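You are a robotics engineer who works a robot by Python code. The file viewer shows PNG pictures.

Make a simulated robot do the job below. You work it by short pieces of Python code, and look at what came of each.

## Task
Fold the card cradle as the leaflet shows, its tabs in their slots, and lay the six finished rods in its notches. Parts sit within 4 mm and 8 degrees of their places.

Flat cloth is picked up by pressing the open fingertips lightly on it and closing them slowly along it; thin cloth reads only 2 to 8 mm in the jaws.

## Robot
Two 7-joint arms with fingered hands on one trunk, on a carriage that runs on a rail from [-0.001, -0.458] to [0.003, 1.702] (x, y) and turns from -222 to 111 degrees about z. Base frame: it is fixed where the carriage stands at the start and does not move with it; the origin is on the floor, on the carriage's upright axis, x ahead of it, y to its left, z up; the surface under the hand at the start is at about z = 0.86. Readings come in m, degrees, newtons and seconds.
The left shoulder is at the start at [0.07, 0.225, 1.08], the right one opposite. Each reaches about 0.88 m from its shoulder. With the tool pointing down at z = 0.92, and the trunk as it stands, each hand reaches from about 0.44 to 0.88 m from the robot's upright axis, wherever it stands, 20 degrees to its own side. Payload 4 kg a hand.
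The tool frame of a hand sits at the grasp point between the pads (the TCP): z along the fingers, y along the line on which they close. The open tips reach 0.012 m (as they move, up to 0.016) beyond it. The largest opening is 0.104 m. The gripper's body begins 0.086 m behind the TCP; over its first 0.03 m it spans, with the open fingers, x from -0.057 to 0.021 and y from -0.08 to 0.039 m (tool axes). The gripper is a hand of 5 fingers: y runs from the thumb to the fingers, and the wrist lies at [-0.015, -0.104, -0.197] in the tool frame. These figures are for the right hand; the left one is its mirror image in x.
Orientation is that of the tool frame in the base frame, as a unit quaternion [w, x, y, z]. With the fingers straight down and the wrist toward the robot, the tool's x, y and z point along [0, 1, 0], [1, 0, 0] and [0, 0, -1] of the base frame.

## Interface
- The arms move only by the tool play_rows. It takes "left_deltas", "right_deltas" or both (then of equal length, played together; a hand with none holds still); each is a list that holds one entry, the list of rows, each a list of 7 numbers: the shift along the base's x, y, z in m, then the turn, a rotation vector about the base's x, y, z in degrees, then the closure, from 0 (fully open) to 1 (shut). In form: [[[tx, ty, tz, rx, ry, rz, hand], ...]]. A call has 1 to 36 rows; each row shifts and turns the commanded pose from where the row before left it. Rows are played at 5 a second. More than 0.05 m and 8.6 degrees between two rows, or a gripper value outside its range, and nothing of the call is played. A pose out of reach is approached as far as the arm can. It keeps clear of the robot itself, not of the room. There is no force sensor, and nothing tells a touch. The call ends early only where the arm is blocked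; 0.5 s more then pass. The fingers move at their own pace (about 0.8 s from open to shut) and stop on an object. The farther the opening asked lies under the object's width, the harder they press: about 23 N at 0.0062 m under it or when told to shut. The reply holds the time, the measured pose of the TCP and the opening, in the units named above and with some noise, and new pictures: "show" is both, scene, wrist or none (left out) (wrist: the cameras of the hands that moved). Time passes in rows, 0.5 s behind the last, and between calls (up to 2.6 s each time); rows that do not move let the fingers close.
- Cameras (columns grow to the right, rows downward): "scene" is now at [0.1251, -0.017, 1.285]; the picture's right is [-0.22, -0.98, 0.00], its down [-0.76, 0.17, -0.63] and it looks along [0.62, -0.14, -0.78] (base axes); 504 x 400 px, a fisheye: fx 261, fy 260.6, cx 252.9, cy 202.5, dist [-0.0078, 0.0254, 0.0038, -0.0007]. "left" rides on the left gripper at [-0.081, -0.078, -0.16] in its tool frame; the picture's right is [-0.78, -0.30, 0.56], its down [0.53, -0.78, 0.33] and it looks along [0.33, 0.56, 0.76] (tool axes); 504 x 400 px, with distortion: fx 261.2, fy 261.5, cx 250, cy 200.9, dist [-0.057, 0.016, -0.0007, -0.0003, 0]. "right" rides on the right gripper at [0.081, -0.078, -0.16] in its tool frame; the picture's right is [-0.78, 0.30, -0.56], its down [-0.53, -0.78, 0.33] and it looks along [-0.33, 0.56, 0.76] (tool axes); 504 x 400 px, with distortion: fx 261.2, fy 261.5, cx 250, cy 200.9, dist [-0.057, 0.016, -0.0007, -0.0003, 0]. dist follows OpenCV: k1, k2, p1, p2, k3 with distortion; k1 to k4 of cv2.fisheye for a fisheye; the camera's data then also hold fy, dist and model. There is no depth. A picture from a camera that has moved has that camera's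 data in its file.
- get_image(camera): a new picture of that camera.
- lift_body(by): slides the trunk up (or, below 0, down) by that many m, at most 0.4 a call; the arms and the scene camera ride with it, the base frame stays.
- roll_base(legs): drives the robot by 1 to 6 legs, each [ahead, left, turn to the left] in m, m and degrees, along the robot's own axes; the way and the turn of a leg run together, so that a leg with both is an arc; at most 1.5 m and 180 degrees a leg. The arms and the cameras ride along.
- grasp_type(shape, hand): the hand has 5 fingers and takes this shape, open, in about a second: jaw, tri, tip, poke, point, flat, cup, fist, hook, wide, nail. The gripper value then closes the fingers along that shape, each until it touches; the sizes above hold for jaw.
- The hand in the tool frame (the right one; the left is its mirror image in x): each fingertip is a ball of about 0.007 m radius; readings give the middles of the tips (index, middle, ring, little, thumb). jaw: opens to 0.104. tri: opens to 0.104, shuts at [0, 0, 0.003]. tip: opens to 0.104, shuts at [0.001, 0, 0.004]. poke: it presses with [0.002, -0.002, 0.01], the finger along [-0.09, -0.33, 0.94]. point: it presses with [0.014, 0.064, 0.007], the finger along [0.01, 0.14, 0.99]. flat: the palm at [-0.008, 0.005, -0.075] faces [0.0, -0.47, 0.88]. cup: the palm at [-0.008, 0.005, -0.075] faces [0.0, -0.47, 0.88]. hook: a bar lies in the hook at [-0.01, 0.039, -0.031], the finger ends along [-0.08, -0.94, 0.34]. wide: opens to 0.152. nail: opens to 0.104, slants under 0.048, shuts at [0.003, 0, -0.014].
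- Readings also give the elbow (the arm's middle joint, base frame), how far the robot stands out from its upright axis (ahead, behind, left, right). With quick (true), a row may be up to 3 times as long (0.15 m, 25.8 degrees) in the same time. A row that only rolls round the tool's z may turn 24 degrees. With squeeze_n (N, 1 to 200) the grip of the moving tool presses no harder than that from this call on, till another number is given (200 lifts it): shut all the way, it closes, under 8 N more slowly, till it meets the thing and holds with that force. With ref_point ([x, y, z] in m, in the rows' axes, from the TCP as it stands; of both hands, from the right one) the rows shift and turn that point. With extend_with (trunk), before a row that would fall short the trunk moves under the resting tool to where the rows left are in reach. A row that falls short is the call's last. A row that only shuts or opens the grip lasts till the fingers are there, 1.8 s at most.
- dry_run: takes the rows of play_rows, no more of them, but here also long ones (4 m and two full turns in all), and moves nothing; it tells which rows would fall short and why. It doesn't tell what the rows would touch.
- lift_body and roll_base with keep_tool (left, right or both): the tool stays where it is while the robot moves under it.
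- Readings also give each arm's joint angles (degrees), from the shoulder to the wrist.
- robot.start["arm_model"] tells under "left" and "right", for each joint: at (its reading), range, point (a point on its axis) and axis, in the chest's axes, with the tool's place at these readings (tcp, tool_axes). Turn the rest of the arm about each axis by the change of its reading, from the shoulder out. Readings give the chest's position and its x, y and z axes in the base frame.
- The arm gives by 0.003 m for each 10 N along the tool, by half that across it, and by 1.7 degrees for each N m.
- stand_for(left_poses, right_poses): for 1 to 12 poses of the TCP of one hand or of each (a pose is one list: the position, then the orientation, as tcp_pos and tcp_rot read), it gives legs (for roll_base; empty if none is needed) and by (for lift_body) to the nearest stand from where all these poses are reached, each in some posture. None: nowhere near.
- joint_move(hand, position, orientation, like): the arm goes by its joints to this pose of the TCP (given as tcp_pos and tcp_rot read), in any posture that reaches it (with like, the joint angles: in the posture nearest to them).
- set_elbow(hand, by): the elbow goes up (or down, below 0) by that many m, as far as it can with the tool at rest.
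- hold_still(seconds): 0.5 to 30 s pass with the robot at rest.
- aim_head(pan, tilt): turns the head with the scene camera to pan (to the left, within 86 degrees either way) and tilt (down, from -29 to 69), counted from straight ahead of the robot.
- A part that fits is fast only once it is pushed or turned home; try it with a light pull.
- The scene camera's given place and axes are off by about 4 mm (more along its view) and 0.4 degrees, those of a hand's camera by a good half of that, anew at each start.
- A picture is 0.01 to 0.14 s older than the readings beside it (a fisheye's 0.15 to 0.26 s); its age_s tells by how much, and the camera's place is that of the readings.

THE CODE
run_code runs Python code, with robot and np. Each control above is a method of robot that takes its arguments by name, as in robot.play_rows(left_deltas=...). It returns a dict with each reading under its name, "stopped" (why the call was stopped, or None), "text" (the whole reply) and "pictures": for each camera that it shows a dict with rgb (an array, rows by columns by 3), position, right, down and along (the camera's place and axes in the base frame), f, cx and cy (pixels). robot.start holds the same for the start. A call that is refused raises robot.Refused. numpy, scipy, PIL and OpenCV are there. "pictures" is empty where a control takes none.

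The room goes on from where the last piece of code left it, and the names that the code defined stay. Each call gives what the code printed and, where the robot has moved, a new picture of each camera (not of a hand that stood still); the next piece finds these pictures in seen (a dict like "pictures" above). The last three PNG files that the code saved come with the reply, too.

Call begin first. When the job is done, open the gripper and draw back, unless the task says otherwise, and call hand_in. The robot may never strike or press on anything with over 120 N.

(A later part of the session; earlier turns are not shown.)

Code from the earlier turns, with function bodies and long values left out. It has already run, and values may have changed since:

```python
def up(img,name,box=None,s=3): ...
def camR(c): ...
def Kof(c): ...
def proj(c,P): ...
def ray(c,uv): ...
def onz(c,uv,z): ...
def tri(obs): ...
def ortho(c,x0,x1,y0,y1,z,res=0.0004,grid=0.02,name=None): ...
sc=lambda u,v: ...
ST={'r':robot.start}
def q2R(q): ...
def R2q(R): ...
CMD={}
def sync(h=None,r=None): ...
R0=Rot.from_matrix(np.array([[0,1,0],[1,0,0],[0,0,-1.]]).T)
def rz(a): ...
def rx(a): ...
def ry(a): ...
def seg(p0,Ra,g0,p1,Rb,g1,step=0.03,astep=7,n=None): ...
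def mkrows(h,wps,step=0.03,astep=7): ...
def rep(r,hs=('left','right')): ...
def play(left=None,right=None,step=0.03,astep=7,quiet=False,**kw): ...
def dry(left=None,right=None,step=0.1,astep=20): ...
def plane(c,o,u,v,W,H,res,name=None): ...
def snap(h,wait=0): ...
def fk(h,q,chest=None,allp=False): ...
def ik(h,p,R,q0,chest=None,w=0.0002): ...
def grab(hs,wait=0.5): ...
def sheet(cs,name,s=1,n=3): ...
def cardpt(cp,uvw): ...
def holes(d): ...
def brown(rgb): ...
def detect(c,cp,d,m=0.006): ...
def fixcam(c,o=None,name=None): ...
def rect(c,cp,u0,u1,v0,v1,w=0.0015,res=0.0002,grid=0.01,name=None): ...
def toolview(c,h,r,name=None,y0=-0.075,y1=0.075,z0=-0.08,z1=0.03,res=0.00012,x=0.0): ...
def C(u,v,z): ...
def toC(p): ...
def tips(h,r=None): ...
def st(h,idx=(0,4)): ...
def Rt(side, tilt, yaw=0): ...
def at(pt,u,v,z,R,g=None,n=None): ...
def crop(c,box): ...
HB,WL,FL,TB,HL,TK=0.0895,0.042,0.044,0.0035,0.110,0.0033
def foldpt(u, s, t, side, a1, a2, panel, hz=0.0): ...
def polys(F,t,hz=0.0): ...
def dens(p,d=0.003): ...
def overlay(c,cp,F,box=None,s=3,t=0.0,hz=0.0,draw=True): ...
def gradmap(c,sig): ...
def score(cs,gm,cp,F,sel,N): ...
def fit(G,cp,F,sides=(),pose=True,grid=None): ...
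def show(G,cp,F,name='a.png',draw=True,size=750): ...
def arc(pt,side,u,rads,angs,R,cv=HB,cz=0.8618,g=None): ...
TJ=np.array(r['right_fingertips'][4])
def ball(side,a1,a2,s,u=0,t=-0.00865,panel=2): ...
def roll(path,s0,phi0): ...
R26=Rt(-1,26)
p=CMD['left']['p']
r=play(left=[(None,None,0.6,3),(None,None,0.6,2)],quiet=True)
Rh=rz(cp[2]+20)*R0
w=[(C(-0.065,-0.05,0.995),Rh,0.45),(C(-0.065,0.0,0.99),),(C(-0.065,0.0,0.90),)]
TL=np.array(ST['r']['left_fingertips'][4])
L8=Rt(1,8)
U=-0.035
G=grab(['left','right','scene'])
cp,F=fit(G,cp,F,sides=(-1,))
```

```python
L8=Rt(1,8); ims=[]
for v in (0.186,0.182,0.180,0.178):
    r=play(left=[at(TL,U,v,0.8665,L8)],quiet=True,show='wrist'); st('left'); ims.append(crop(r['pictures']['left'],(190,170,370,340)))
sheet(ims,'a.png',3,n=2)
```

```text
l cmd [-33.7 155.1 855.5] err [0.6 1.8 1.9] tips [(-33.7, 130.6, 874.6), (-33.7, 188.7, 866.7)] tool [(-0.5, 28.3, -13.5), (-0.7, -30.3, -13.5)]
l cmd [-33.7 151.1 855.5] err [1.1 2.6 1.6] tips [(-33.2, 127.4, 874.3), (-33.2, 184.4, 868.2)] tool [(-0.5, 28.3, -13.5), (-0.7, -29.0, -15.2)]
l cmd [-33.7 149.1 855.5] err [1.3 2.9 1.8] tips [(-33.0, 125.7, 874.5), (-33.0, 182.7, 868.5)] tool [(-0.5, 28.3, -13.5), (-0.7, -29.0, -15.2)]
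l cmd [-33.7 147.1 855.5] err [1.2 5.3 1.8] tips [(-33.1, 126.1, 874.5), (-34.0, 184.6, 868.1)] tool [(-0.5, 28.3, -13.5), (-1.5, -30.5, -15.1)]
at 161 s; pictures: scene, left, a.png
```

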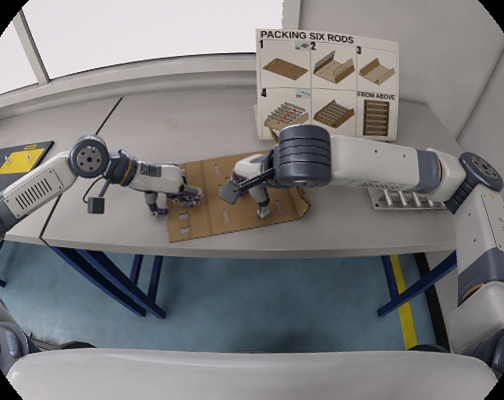

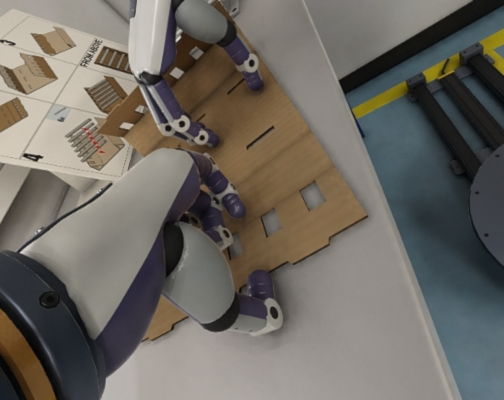

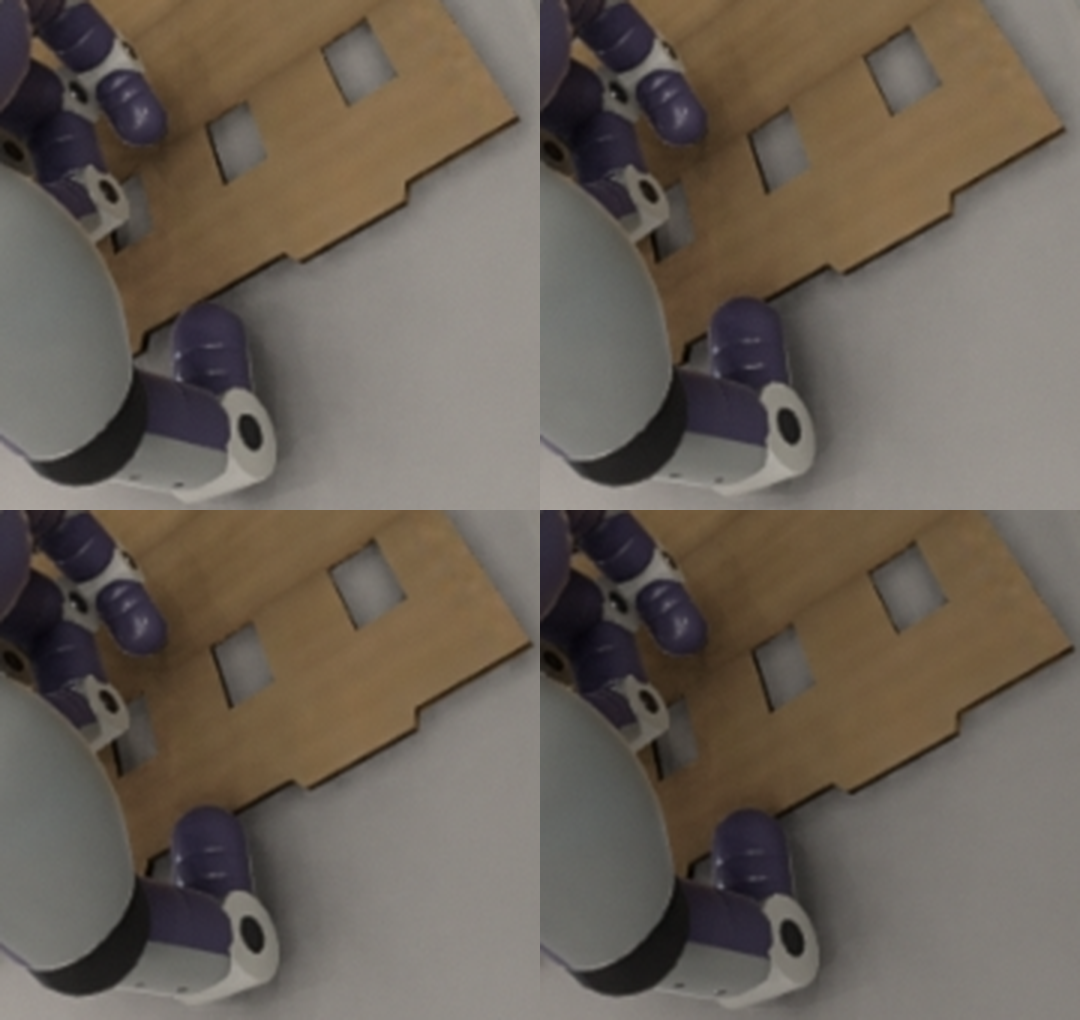

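```python
pth=[(2,2,.0487,.0052),(4,4,.0485,.004),(7,7,.048,.002),(10,13,.0485,0),(12,22,.0495,-.001),(14,33,.0505,-.002),(15,43,.0515,-.003),(16,52,.0525,-.004),(20,58,.0525,-.005),(25,62,.0525,-.005)]
w=[]
for a,b,s,t in pth:
    u,v,z=ball(1,a,b,s,U,t); w.append(at(TL,u,v-0.002,z,L8,n=1)); print(round(v-0.002,4),round(z,4),end=' | ')
play(left=w,quiet=True); st('left')
G=grab(['left','right','scene']); F[1]=[22,50]
cp,F=fit(G,cp,F,sides=(1,),grid=(24,52)); show(G,cp,F); st('left')
```

```text
0.1777 0.8719 | 0.1769 0.8754 | 0.1753 0.8805 | 0.1735 0.888 | 0.1702 0.8974 | 0.1642 0.9075 | 0.1579 0.9148 | 0.1512 0.9206 | 0.1428 0.9265 | 0.1333 0.9317 | l cmd [-33.7 102.4 920.7] err [3.  0.9 0.8] tips [(-31.4, 77.1, 938.8), (-32.3, 133.2, 931.7)] tool [(-0.5, 28.3, -13.5), (-1.7, -28.2, -14.2)]
fit [ 0.5077  0.1444 12.9597  0.8618] {-1: [65.3, 64.4], 1: [1.5, -0.5]} 0.612
l cmd [-34.  105.1 920.7] err [3.  0.7 0.5] tips [(-31.5, 79.7, 938.5), (-32.6, 135.7, 931.3)] tool [(-0.5, 28.3, -13.5), (-1.7, -28.2, -14.2)]
at 164 s; pictures: scene, left, a.png
```

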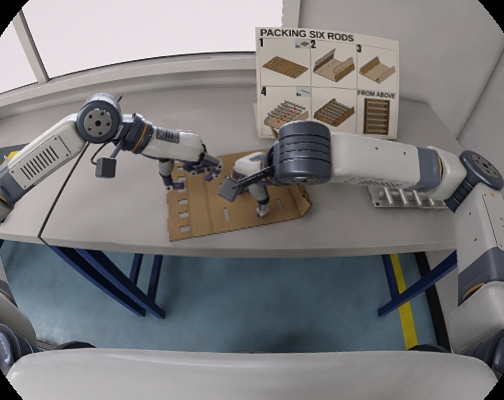

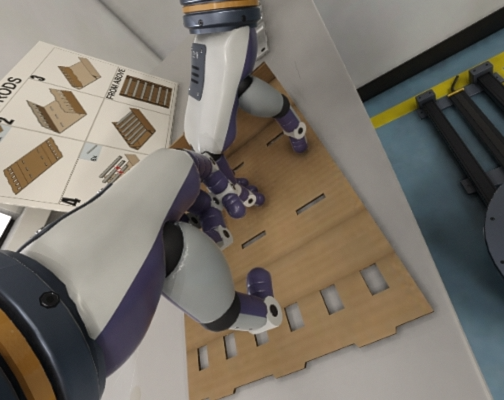

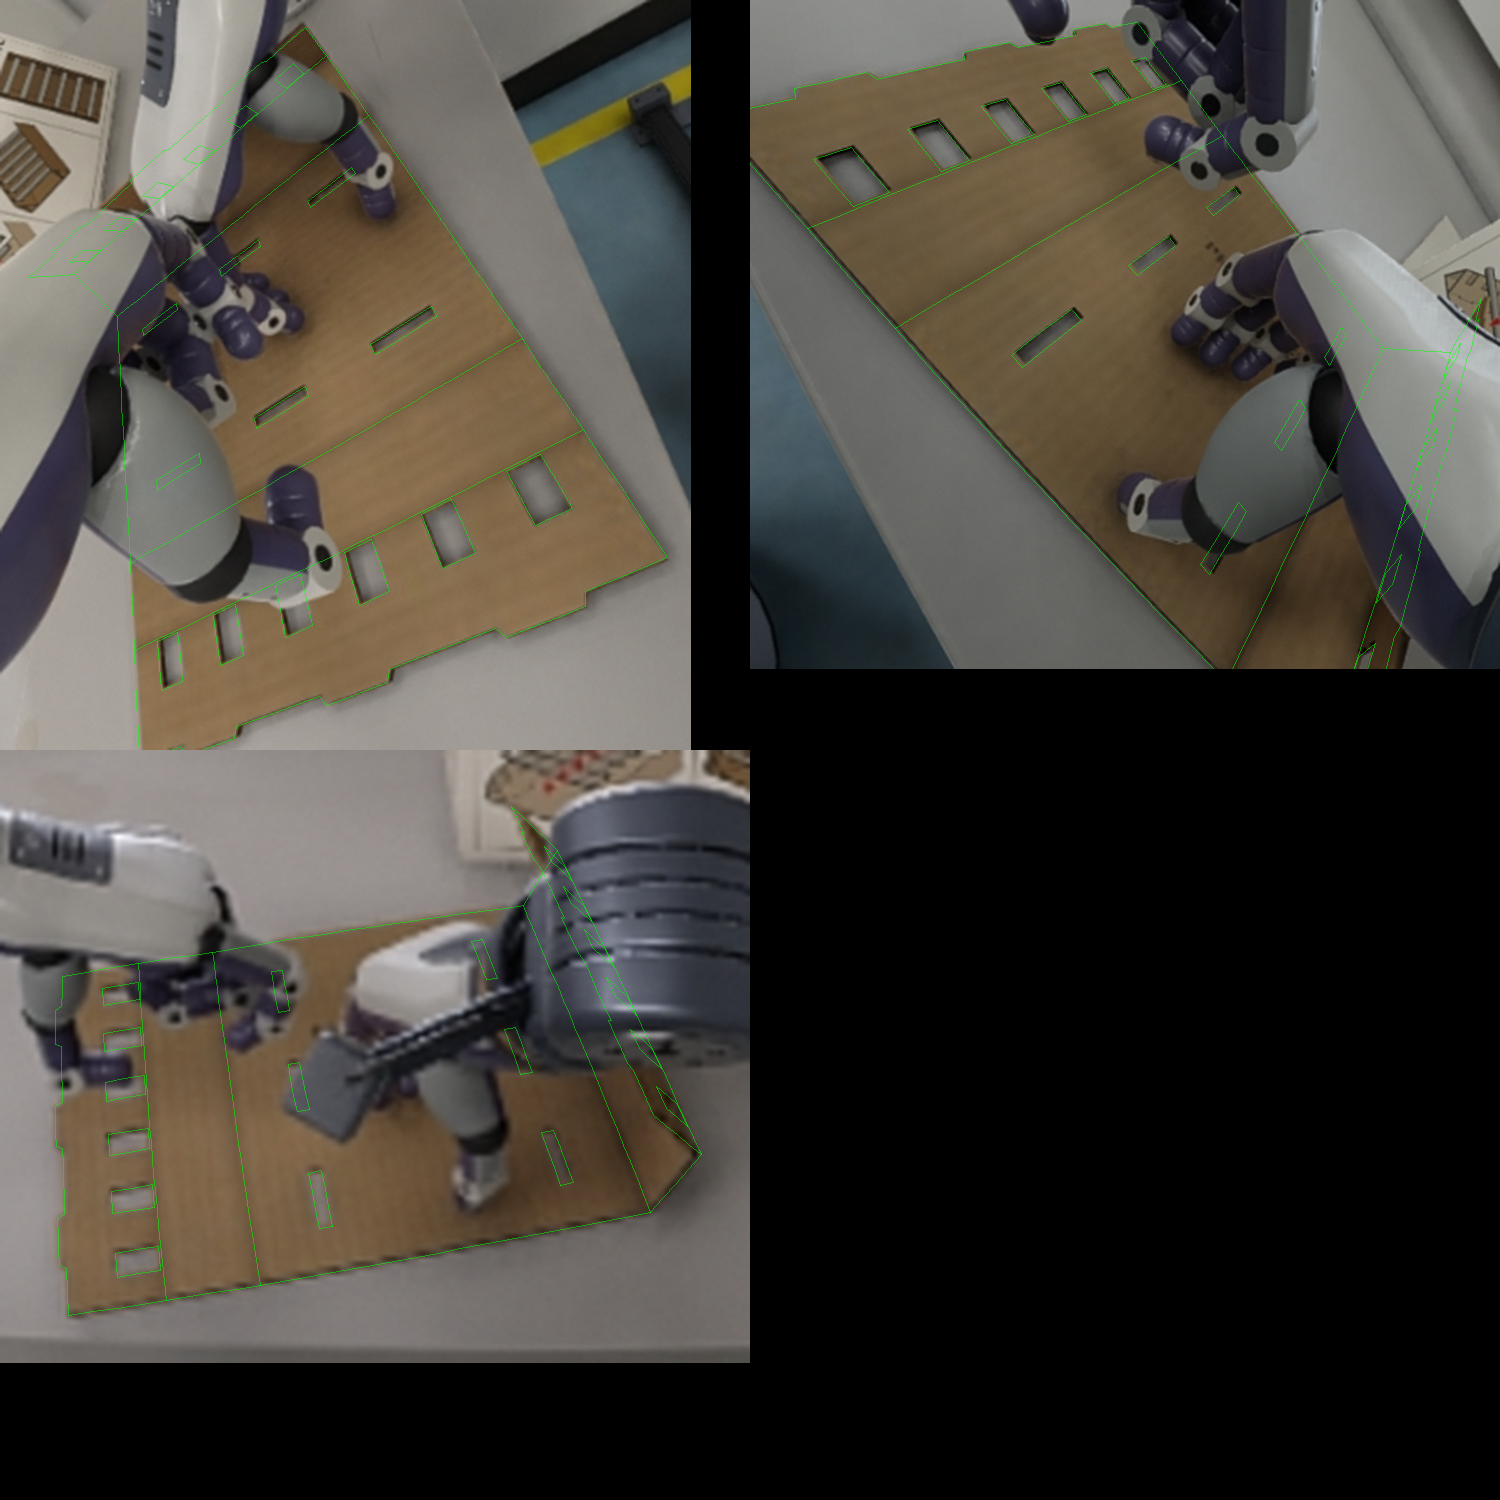

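```python
F[1]=[0,0]; L8=Rt(1,10)
play(left=[at(TL,U,0.165,0.92,L8),at(TL,U,0.192,0.89,L8),at(TL,U,0.192,0.872,L8,n=3),at(TL,U,0.190,0.865,L8,n=3)],quiet=True); st('left')
ims=[]
for v,z in ((0.183,.865),(0.180,.865),(0.178,.865),(0.176,.865),(0.176,.869),(0.176,.8715),(0.1755,.874)):
    r=play(left=[at(TL,U,v,z,L8,n=2)],quiet=True,show='wrist'); st('left'); ims.append(crop(r['pictures']['left'],(200,190,340,320)))
sheet(ims,'a.png',2.7,n=4)
```

```text
l cmd [-33.7 158.7 855.1] err [1.  2.5 2.4] tips [(-33.2, 135.7, 875.6), (-34.5, 191.4, 866.7)] tool [(-0.5, 28.3, -13.5), (-1.7, -28.2, -14.2)]
l cmd [-33.7 151.7 855.1] err [1.5 3.  2.5] tips [(-32.8, 129.1, 875.7), (-33.6, 185.7, 867.3)] tool [(-0.5, 28.3, -13.5), (-1.3, -29.0, -14.8)]
l cmd [-33.7 148.7 855.1] err [3.2 3.2 3.2] tips [(-31.0, 126.3, 876.3), (-32.1, 184.8, 867.7)] tool [(-0.5, 28.3, -13.5), (-1.4, -30.9, -14.8)]
l cmd [-33.7 146.7 855.1] err [1.8 5.2 4.1] tips [(-32.5, 126.2, 877.2), (-33.3, 184.8, 868.7)] tool [(-0.5, 28.3, -13.5), (-1.4, -30.9, -14.8)]
l cmd [-33.7 144.7 855.1] err [0.9 4.5 3.7] tips [(-33.4, 123.6, 876.8), (-34.2, 182.2, 868.3)] tool [(-0.5, 28.3, -13.5), (-1.4, -30.9, -14.8)]
l cmd [-33.7 144.7 859.1] err [ 1.4  3.2 -1.1] tips [(-32.8, 122.3, 876.2), (-32.9, 178.8, 867.6)] tool [(-0.5, 28.3, -13.5), (-0.7, -28.8, -14.8)]
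l cmd [-33.7 144.7 861.6] err [ 3.3  3.  -1.7] tips [(-30.9, 122.1, 878.1), (-31.0, 178.6, 869.5)] tool [(-0.5, 28.3, -13.5), (-0.7, -28.8, -14.8)]
l cmd [-33.7 144.2 864.1] err [ 2.4  3.  -0.8] tips [(-31.9, 121.6, 881.5), (-32.0, 178.1, 872.9)] tool [(-0.5, 28.3, -13.5), (-0.7, -28.8, -14.8)]
at 172 s; pictures: scene, left, a.png
```

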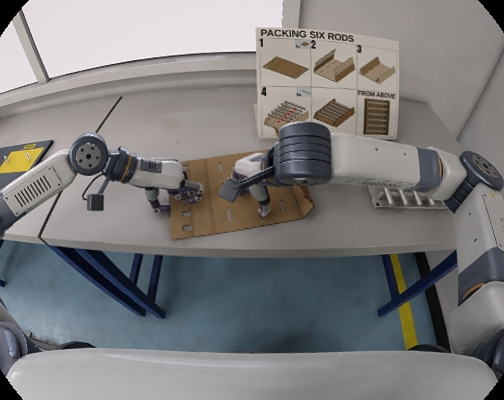

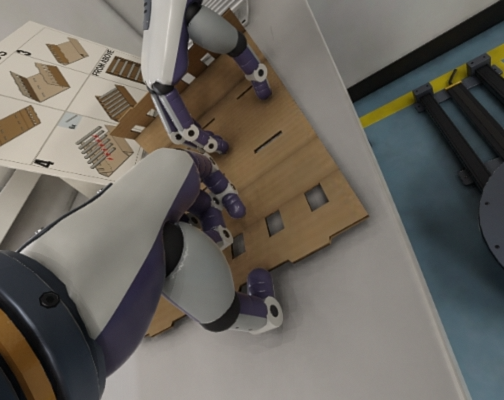

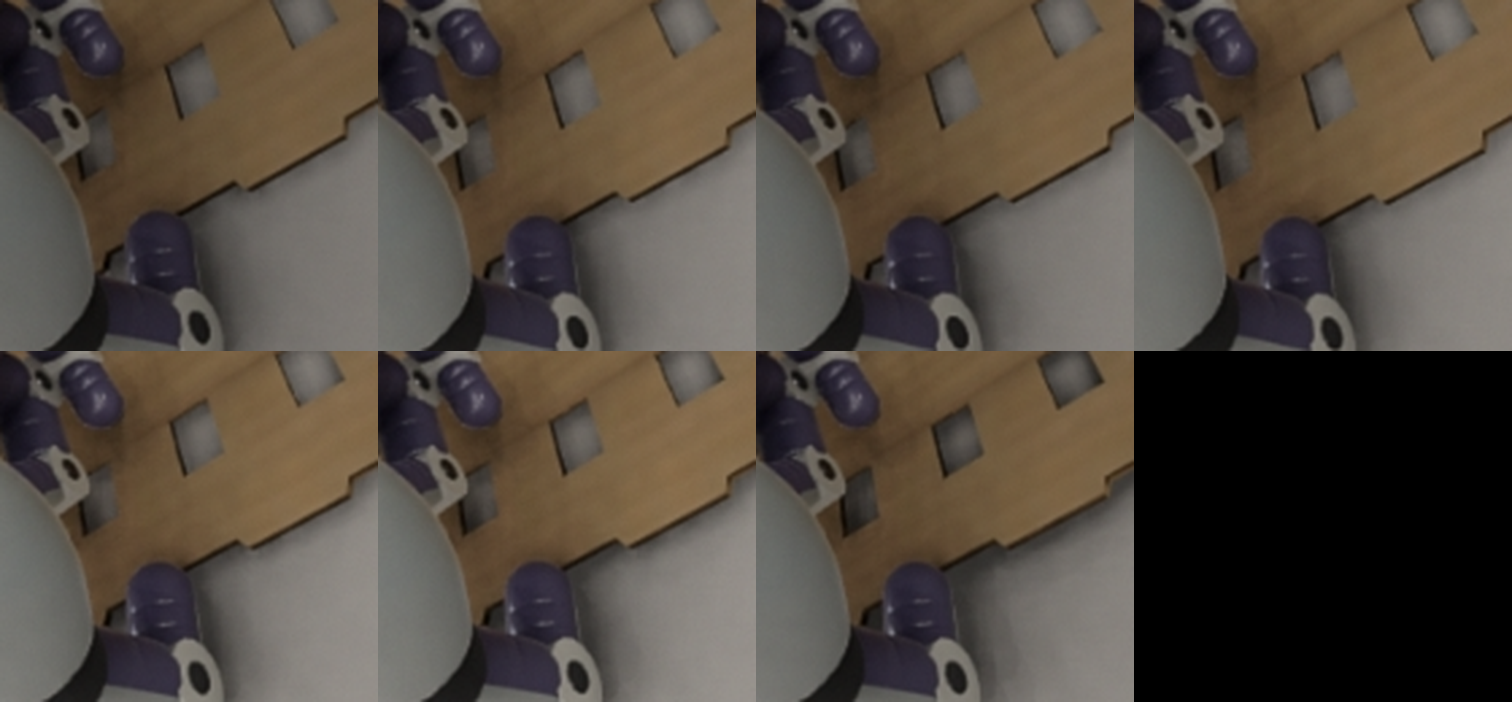

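```python
pth=[(5.5,5.5,.0485,.003,.0045),(7,7,.048,.002,.0055),(8.5,10,.048,.001,.0065),(10,13,.0485,0,.0075),(11,18,.049,-.001,.008),(12,22,.0495,-.001,.0085),(14,33,.0505,-.002,.009),(15,43,.0515,-.003,.009),(16,52,.0525,-.004,.009),(20,58,.0525,-.005,.009)]
w=[]
for a,b,s,t,o in pth:
    u,v,z=ball(1,a,b,s,U,t); w.append(at(TL,u,v-o,z,L8,n=1))
play(left=w,quiet=True); st('left')
G=grab(['left','right','scene']); F[1]=[22,50]
c0=cardpt(cp,[0,-0.005,0]); cp[:2]=c0[:2]
cp,F=fit(G,cp,F,sides=(1,),grid=(24,52)); show(G,cp,F); st('left')
```

```text
l cmd [-33.7 104.5 916.6] err [0.8 2.1 1.8] tips [(-33.5, 81.0, 936.6), (-33.6, 137.5, 928.0)] tool [(-0.5, 28.3, -13.5), (-0.7, -28.8, -14.8)]
fit [ 0.5075  0.1368 11.8924  0.8618] {-1: [65.3, 64.4], 1: [0.5, 0.8]} 0.6
l cmd [-33.9 111.2 916.6] err [0.1 1.7 1.6] tips [(-33.8, 87.4, 936.4), (-35.0, 143.9, 927.8)] tool [(-0.5, 28.3, -13.5), (-0.7, -28.8, -14.8)]
at 175 s; pictures: scene, left, a.png
```

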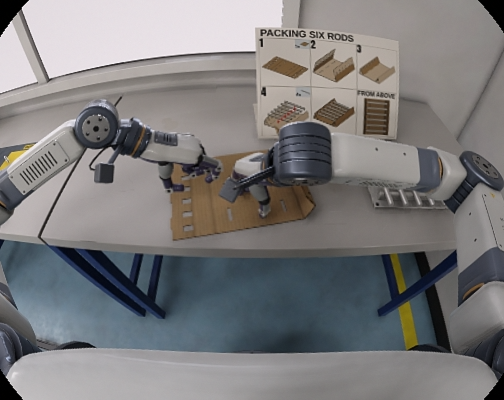

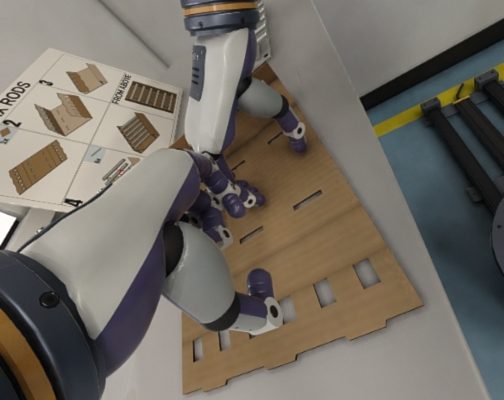

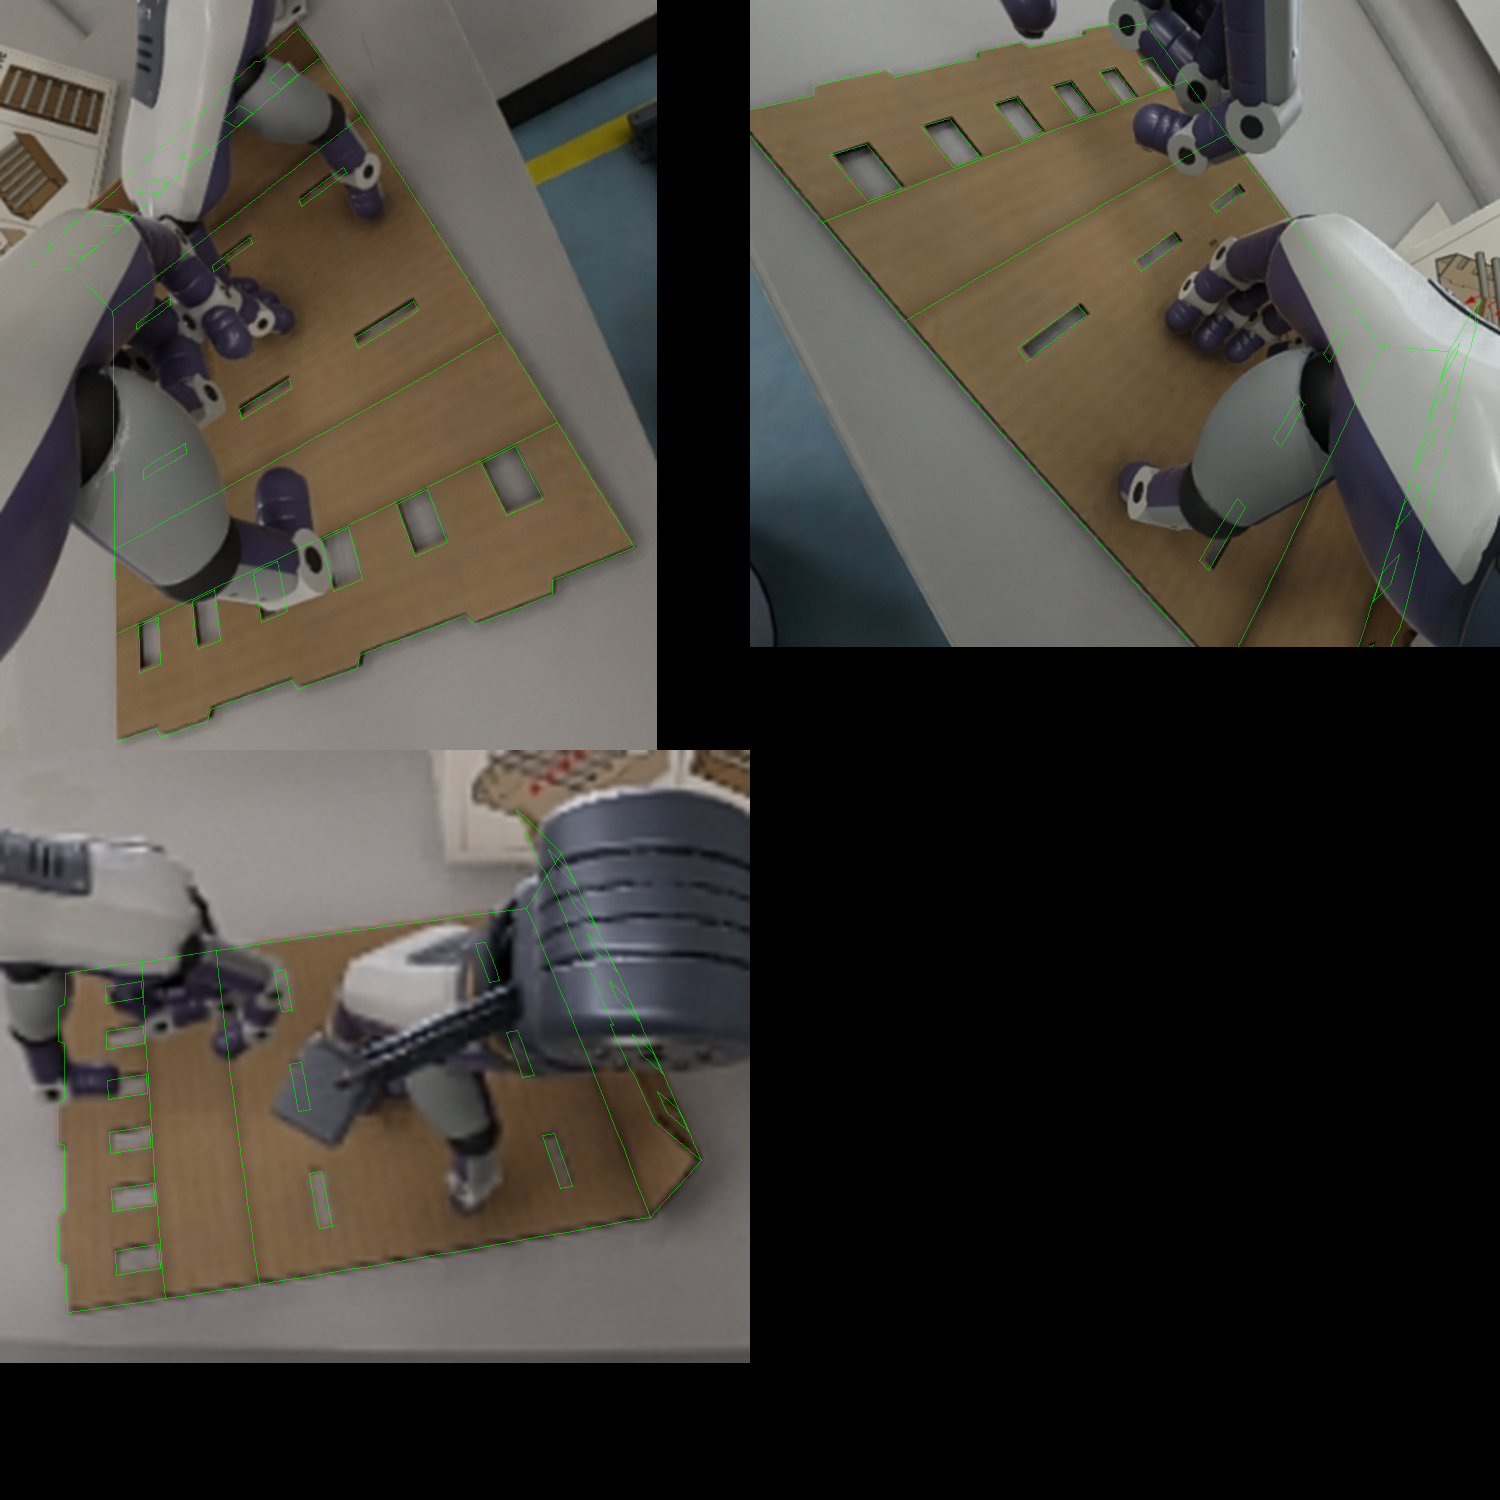

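```python
st('right',(0,1,4))
F[1]=[0,0]; L8=Rt(1,6.5)
play(left=[at(TL,U,0.165,0.92,L8),at(TL,U,0.192,0.89,L8),at(TL,U,0.192,0.872,L8,n=3),at(TL,U,0.190,0.865,L8,n=3)],quiet=True); st('left')
ims=[]
for v,z in ((0.180,.865),(0.178,.865),(0.1765,.865),(0.176,.869),(0.176,.872),(0.1755,.875),(0.175,.878),(0.1745,.880)):
    r=play(left=[at(TL,U,v,z,L8,n=2)],quiet=True,show='wrist'); st('left'); ims.append(crop(r['pictures']['left'],(200,190,340,320)))
sheet(ims,'a.png',2.7,n=4)
G=grab(['left','right','scene']); cp,F=fit(G,cp,F,sides=(1,),grid=(6,12)); st('left')
```

```text
r cmd [-54.4   9.1 866. ] err [ 0.6 -0.1  8.8] tips [(-23.1, 27.0, 871.9), (-17.6, 11.0, 871.4), (-88.6, -7.8, 872.5)] tool [(5.8, 35.1, 3.1), (-11.2, 34.5, 3.6), (-3.1, -38.5, 2.1)]
l cmd [-33.7 159.4 853.2] err [1.2 1.7 2.5] tips [(-33.2, 134.4, 872.2), (-33.3, 191.3, 867.2)] tool [(-0.5, 28.3, -13.5), (-0.7, -28.8, -14.8)]
l cmd [-33.7 149.4 853.2] err [1.1 2.5 1.8] tips [(-33.2, 125.1, 871.4), (-33.5, 182.0, 866.7)] tool [(-0.5, 28.3, -13.5), (-0.7, -28.8, -14.8)]
l cmd [-33.7 147.4 853.2] err [0.5 4.7 3.2] tips [(-33.8, 125.3, 872.7), (-34.4, 183.2, 867.8)] tool [(-0.5, 28.3, -13.5), (-1.0, -29.8, -14.5)]
l cmd [-33.7 145.9 853.2] err [2.7 5.1 3.1] tips [(-31.7, 124.1, 872.6), (-33.5, 182.1, 868.1)] tool [(-0.5, 28.3, -13.5), (-2.3, -29.8, -14.9)]
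l cmd [-33.7 145.4 857.2] err [ 1.8  4.7 -0.8] tips [(-32.5, 123.4, 872.8), (-33.5, 182.2, 866.8)] tool [(-0.5, 28.3, -13.5), (-1.5, -30.8, -13.8)]
l cmd [-33.7 145.4 860.2] err [ 1.7  4.5 -2.3] tips [(-32.5, 123.2, 874.3), (-32.9, 179.8, 869.0)] tool [(-0.5, 28.3, -13.5), (-0.8, -28.6, -14.2)]
l cmd [-33.7 144.9 863.2] err [ 3.1  4.2 -0.4] tips [(-31.2, 122.4, 879.3), (-31.6, 178.3, 874.8)] tool [(-0.5, 28.3, -13.5), (-0.9, -27.7, -15.1)]
l cmd [-33.7 144.4 866.2] err [ 2.4  5.3 -2.1] tips [(-31.9, 123.0, 880.6), (-32.3, 178.2, 876.8)] tool [(-0.5, 28.3, -13.5), (-0.9, -27.0, -15.7)]
l cmd [-33.7 143.9 868.2] err [ 2.8  3.8 -2.4] tips [(-31.5, 121.0, 882.4), (-34.7, 177.7, 878.7)] tool [(-0.5, 28.3, -13.5), (-3.7, -28.5, -16.2)]
fit [ 0.5073  0.1321 10.9314  0.8618] {-1: [65.3, 64.4], 1: [3.0, 8.1]} 0.598
l cmd [-35.1 147.9 868.2] err [ 2.7  3.6 -2.3] tips [(-32.6, 124.9, 882.5), (-36.1, 182.3, 877.3)] tool [(-0.5, 28.3, -13.5), (-3.1, -29.4, -14.8)]
at 184 s; pictures: scene, left, a.png
```

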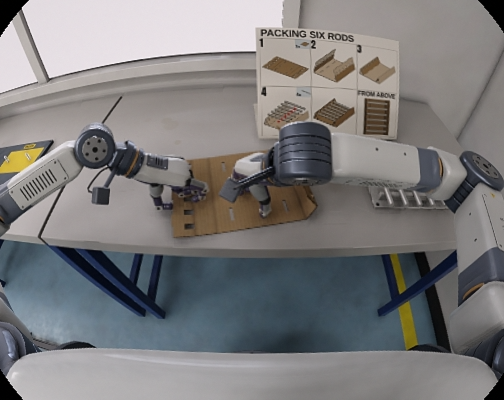

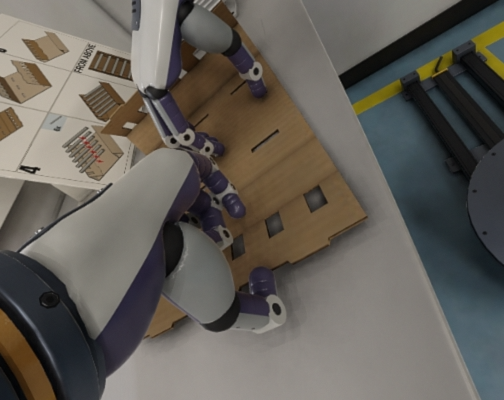

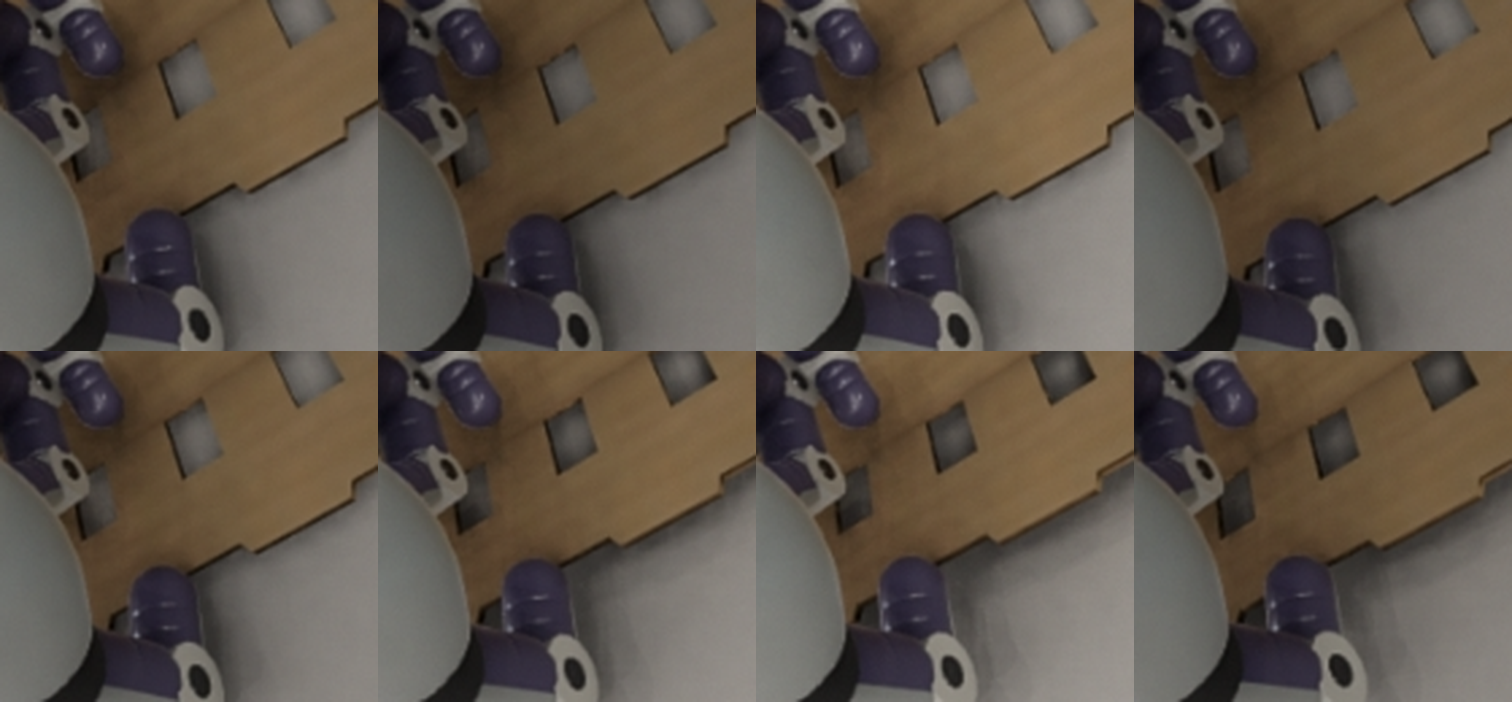

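```python
ims=[]
p0=CMD['left']['p'].copy()
for dv,dz in ((0.0007,.002),(0.0015,.004),(0.0024,.006),(0.0034,.0085),(0.0046,.011),(0.006,.0135),(0.0075,.016),(0.009,.0185)):
    r=play(left=[(p0+rz(cp[2]).apply([0,-dv,dz]),None,None,1)],quiet=True,show='wrist'); st('left'); ims.append(crop(r['pictures']['left'],(200,190,340,320)))
sheet(ims,'a.png',2.7,n=4)
G=grab(['left','right','scene']); F[1]=[8,15]; cp,F=fit(G,cp,F,sides=(1,),grid=(9,20)); st('left')
```

```text
l cmd [-35.1 147.2 870.2] err [ 1.8  3.9 -1.6] tips [(-33.5, 124.4, 885.2), (-37.0, 181.9, 880.0)] tool [(-0.5, 28.3, -13.5), (-3.1, -29.4, -14.8)]
l cmd [-35.1 146.4 872.2] err [ 3.4  4.1 -0.8] tips [(-31.8, 123.8, 888.0), (-36.2, 181.8, 882.5)] tool [(-0.5, 28.3, -13.5), (-4.0, -30.0, -14.5)]
l cmd [-35.1 145.5 874.2] err [ 2.4  4.7 -0.2] tips [(-32.8, 123.6, 890.6), (-37.2, 181.6, 885.1)] tool [(-0.5, 28.3, -13.5), (-4.0, -30.0, -14.5)]
l cmd [-35.1 144.5 876.7] err [ 1.8  4.  -0.4] tips [(-33.4, 121.9, 892.8), (-37.0, 180.3, 888.3)] tool [(-0.5, 28.3, -13.5), (-3.1, -30.3, -15.4)]
l cmd [-35.1 143.3 879.2] err [2.  4.8 0.7] tips [(-33.1, 121.4, 896.5), (-37.2, 178.2, 891.1)] tool [(-0.5, 28.3, -13.5), (-3.5, -28.8, -14.5)]
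l cmd [-35.1 141.9 881.7] err [3.8 4.6 2.3] tips [(-31.3, 119.9, 900.6), (-34.6, 177.1, 896.1)] tool [(-0.5, 28.3, -13.5), (-2.8, -29.1, -15.4)]
l cmd [-35.1 140.4 884.2] err [3.  4.9 0. ] tips [(-32.1, 118.7, 900.7), (-35.5, 175.9, 896.3)] tool [(-0.5, 28.3, -13.5), (-2.8, -29.1, -15.4)]
l cmd [-35.1 138.9 886.7] err [3.  4.4 0.8] tips [(-32.2, 116.6, 904.0), (-36.4, 173.8, 900.1)] tool [(-0.5, 28.3, -13.5), (-3.9, -29.0, -15.9)]
fit [ 0.5082  0.131  10.7908  0.8618] {-1: [65.3, 64.4], 1: [6.1, 25.9]} 0.599
l cmd [-36.  140.  886.7] err [2.9 4.1 0.9] tips [(-33.3, 117.5, 904.1), (-36.6, 174.8, 899.2)] tool [(-0.5, 28.3, -13.5), (-2.9, -29.3, -14.9)]
at 190 s; pictures: scene, left, a.png
```

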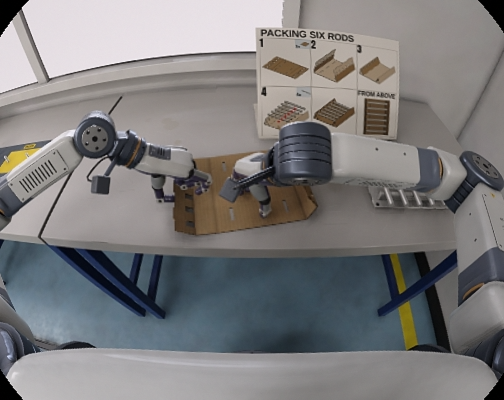

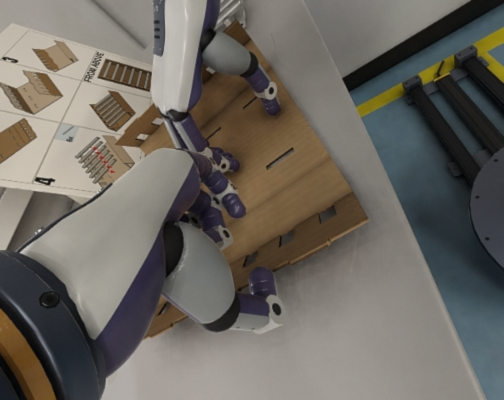

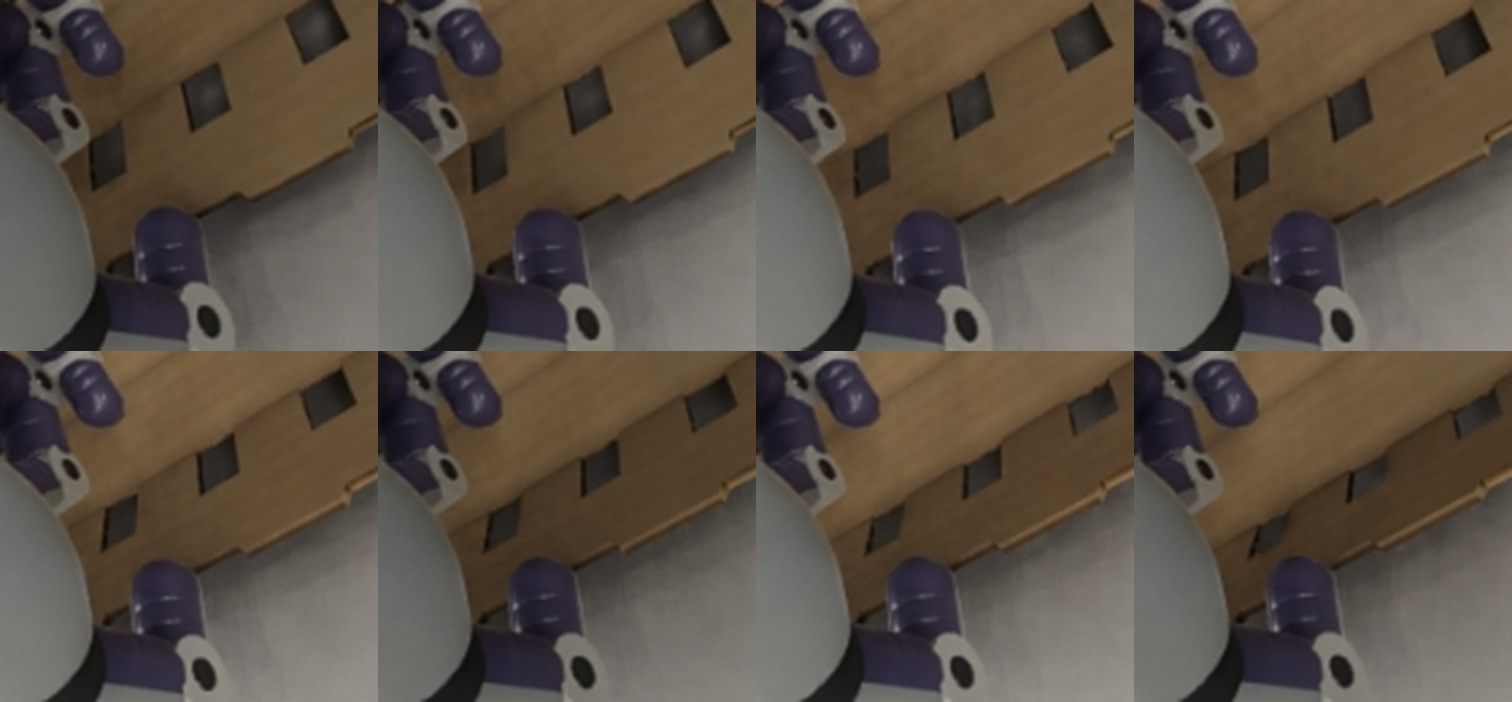

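```python
p0=CMD['left']['p'].copy(); e0=foldpt(0,FL,0,1,6,26,2)
w=[]
for i,(a,b) in enumerate([(6.5,30),(7,34),(8,38),(9,42),(10,46),(11,50),(12,54),(13.5,58),(16,61),(19,63)]):
    d=foldpt(0,FL,0,1,a,b,2)-e0; d[2]-=0.0004*(i+1)
    w.append((p0+rz(cp[2]).apply(d),None,None,2))
play(left=w,quiet=True)
G=grab(['left','right','scene']); F[1]=[15,45]; cp,F=fit(G,cp,F,sides=(1,),grid=(15,40)); st('left'); show(G,cp,F)
```

```text
fit [ 0.5083  0.1315 11.108   0.8618] {-1: [65.3, 64.4], 1: [2.9, 6.3]} 0.61
l cmd [-35.7 106.5 912.2] err [3.3 0.9 1.1] tips [(-32.7, 80.8, 929.9), (-34.9, 137.2, 925.5)] tool [(-0.5, 28.3, -13.5), (-2.1, -28.2, -15.5)]
at 195 s; pictures: scene, left, a.png
```

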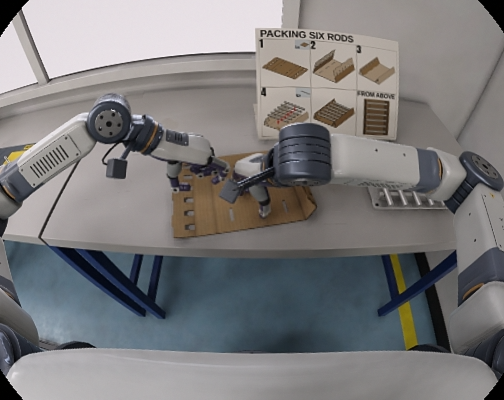

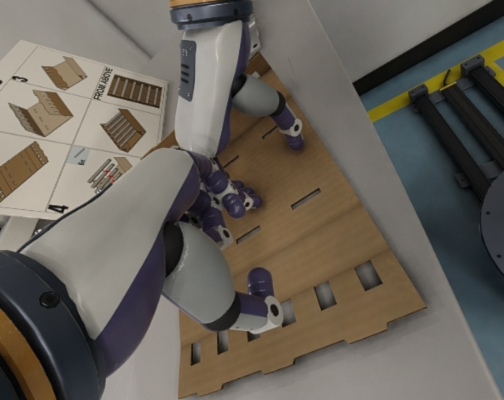

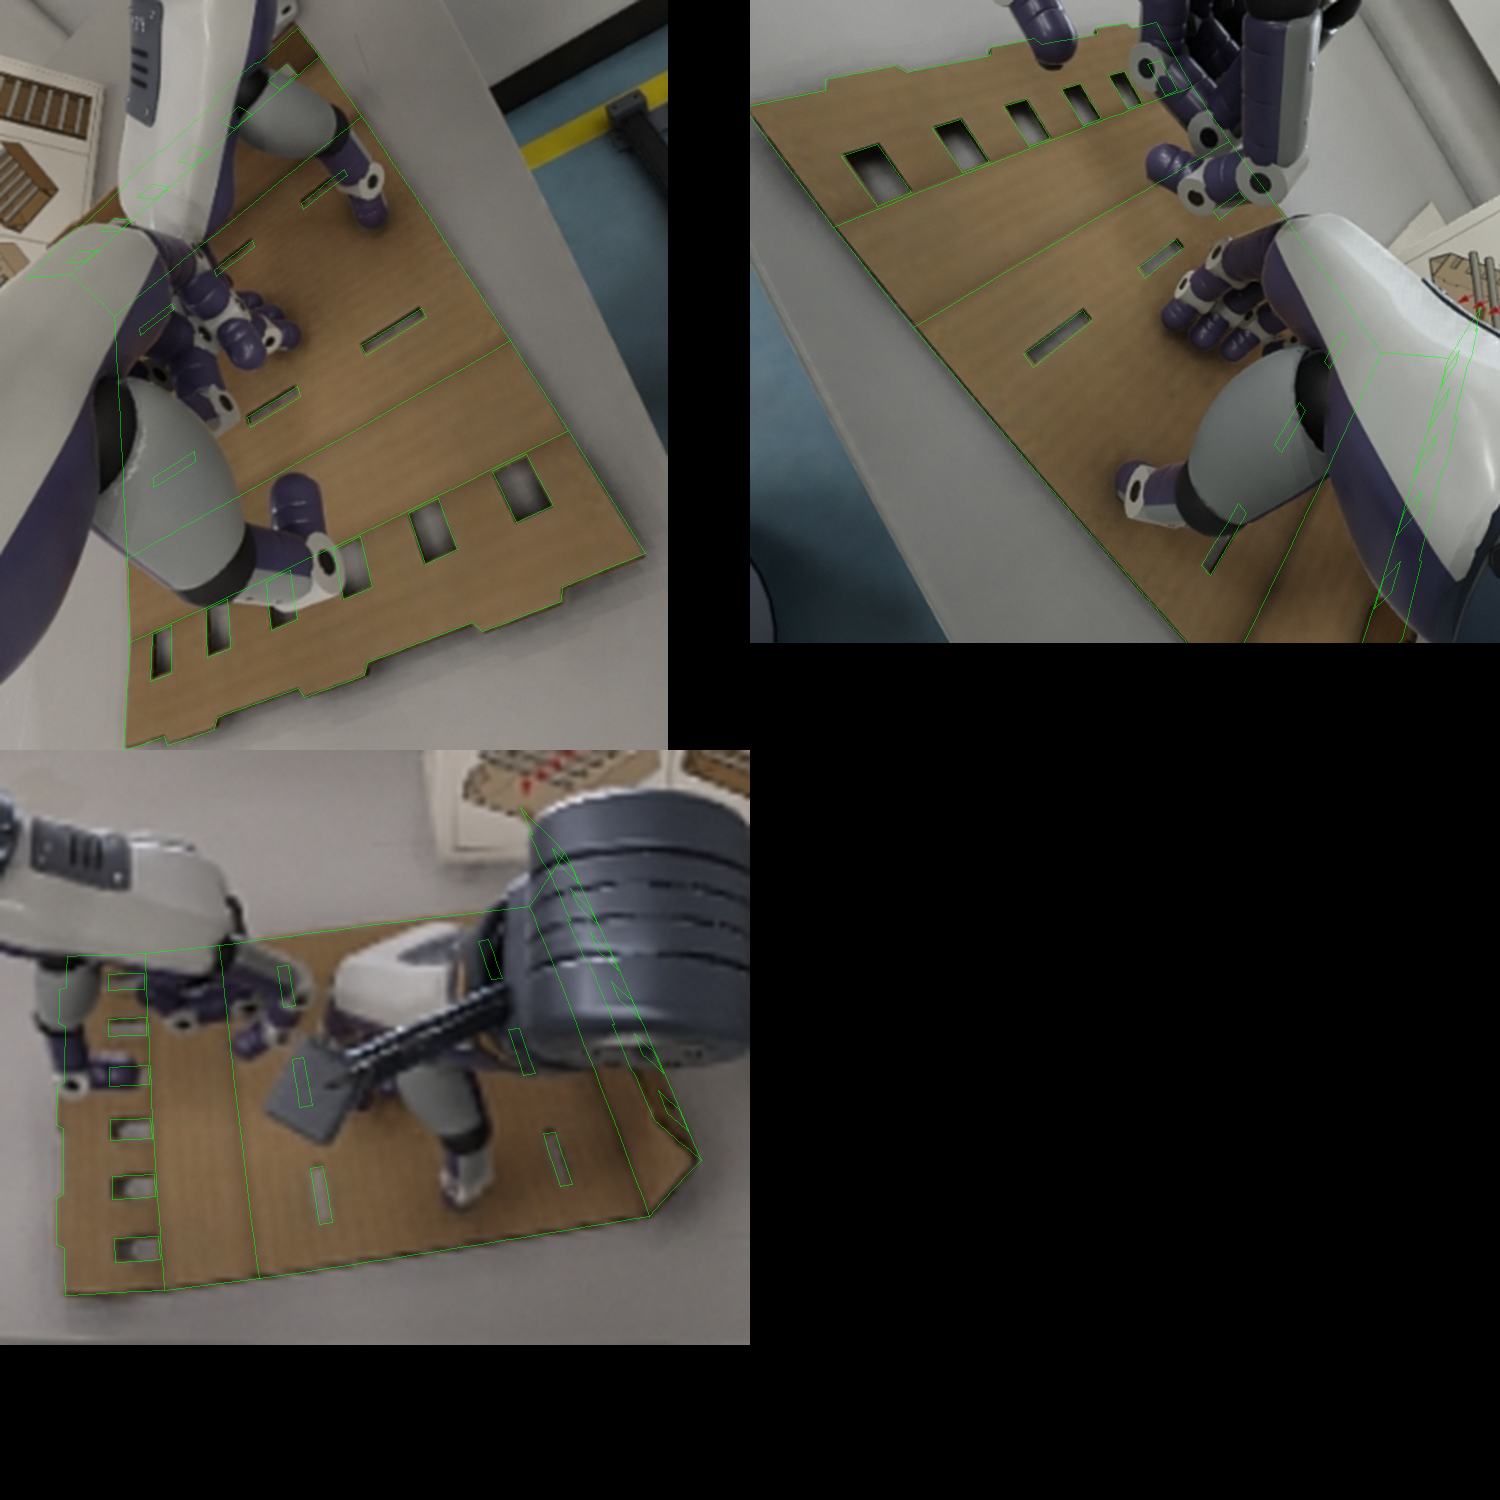

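```python
L8=Rt(1,8)
play(left=[at(TL,U,0.17,0.92,L8),at(TL,U,0.195,0.895,L8),at(TL,U,0.195,0.872,L8,n=3),at(TL,U,0.190,0.867,L8,n=3),at(TL,U,0.179,0.867,L8,n=3)],quiet=True); st('left')
e0=foldpt(0,FL,0,1,2.9,6.3,2); w=[]
for i,(a,b) in enumerate([(3,9),(3.5,13),(4,17),(5,21),(6,26),(7,32),(8.5,38),(10,44),(12,50),(14,55),(17,59),(21,61)]):
    d=foldpt(0,FL,0,1,a,b,2)-e0
    w.append(at(TL,U,0.179+d[1]-0.0015-0.0002*i,0.868+d[2]-0.0002*i,L8,n=1))
play(left=w,quiet=True)
G=grab(['left','right','scene']); F[1]=[15,45]; cp,F=fit(G,cp,F,sides=(1,),grid=(15,40)); st('left'); show(G,cp,F)
```

```text
l cmd [-33.7 148.1 856. ] err [1.7 2.5 1.9] tips [(-32.4, 124.3, 875.1), (-33.4, 182.4, 867.7)] tool [(-0.5, 28.3, -13.5), (-1.2, -30.2, -14.0)]
fit [ 0.5073  0.1319 10.9971  0.8618] {-1: [65.3, 64.4], 1: [18.2, 76.3]} 0.584
l cmd [-33.  103.7 904.3] err [2.3 2.7 0.9] tips [(-31.1, 80.3, 922.5), (-31.9, 137.3, 916.1)] tool [(-0.5, 28.3, -13.5), (-1.2, -29.1, -15.1)]
at 201 s; pictures: scene, left, a.png
```

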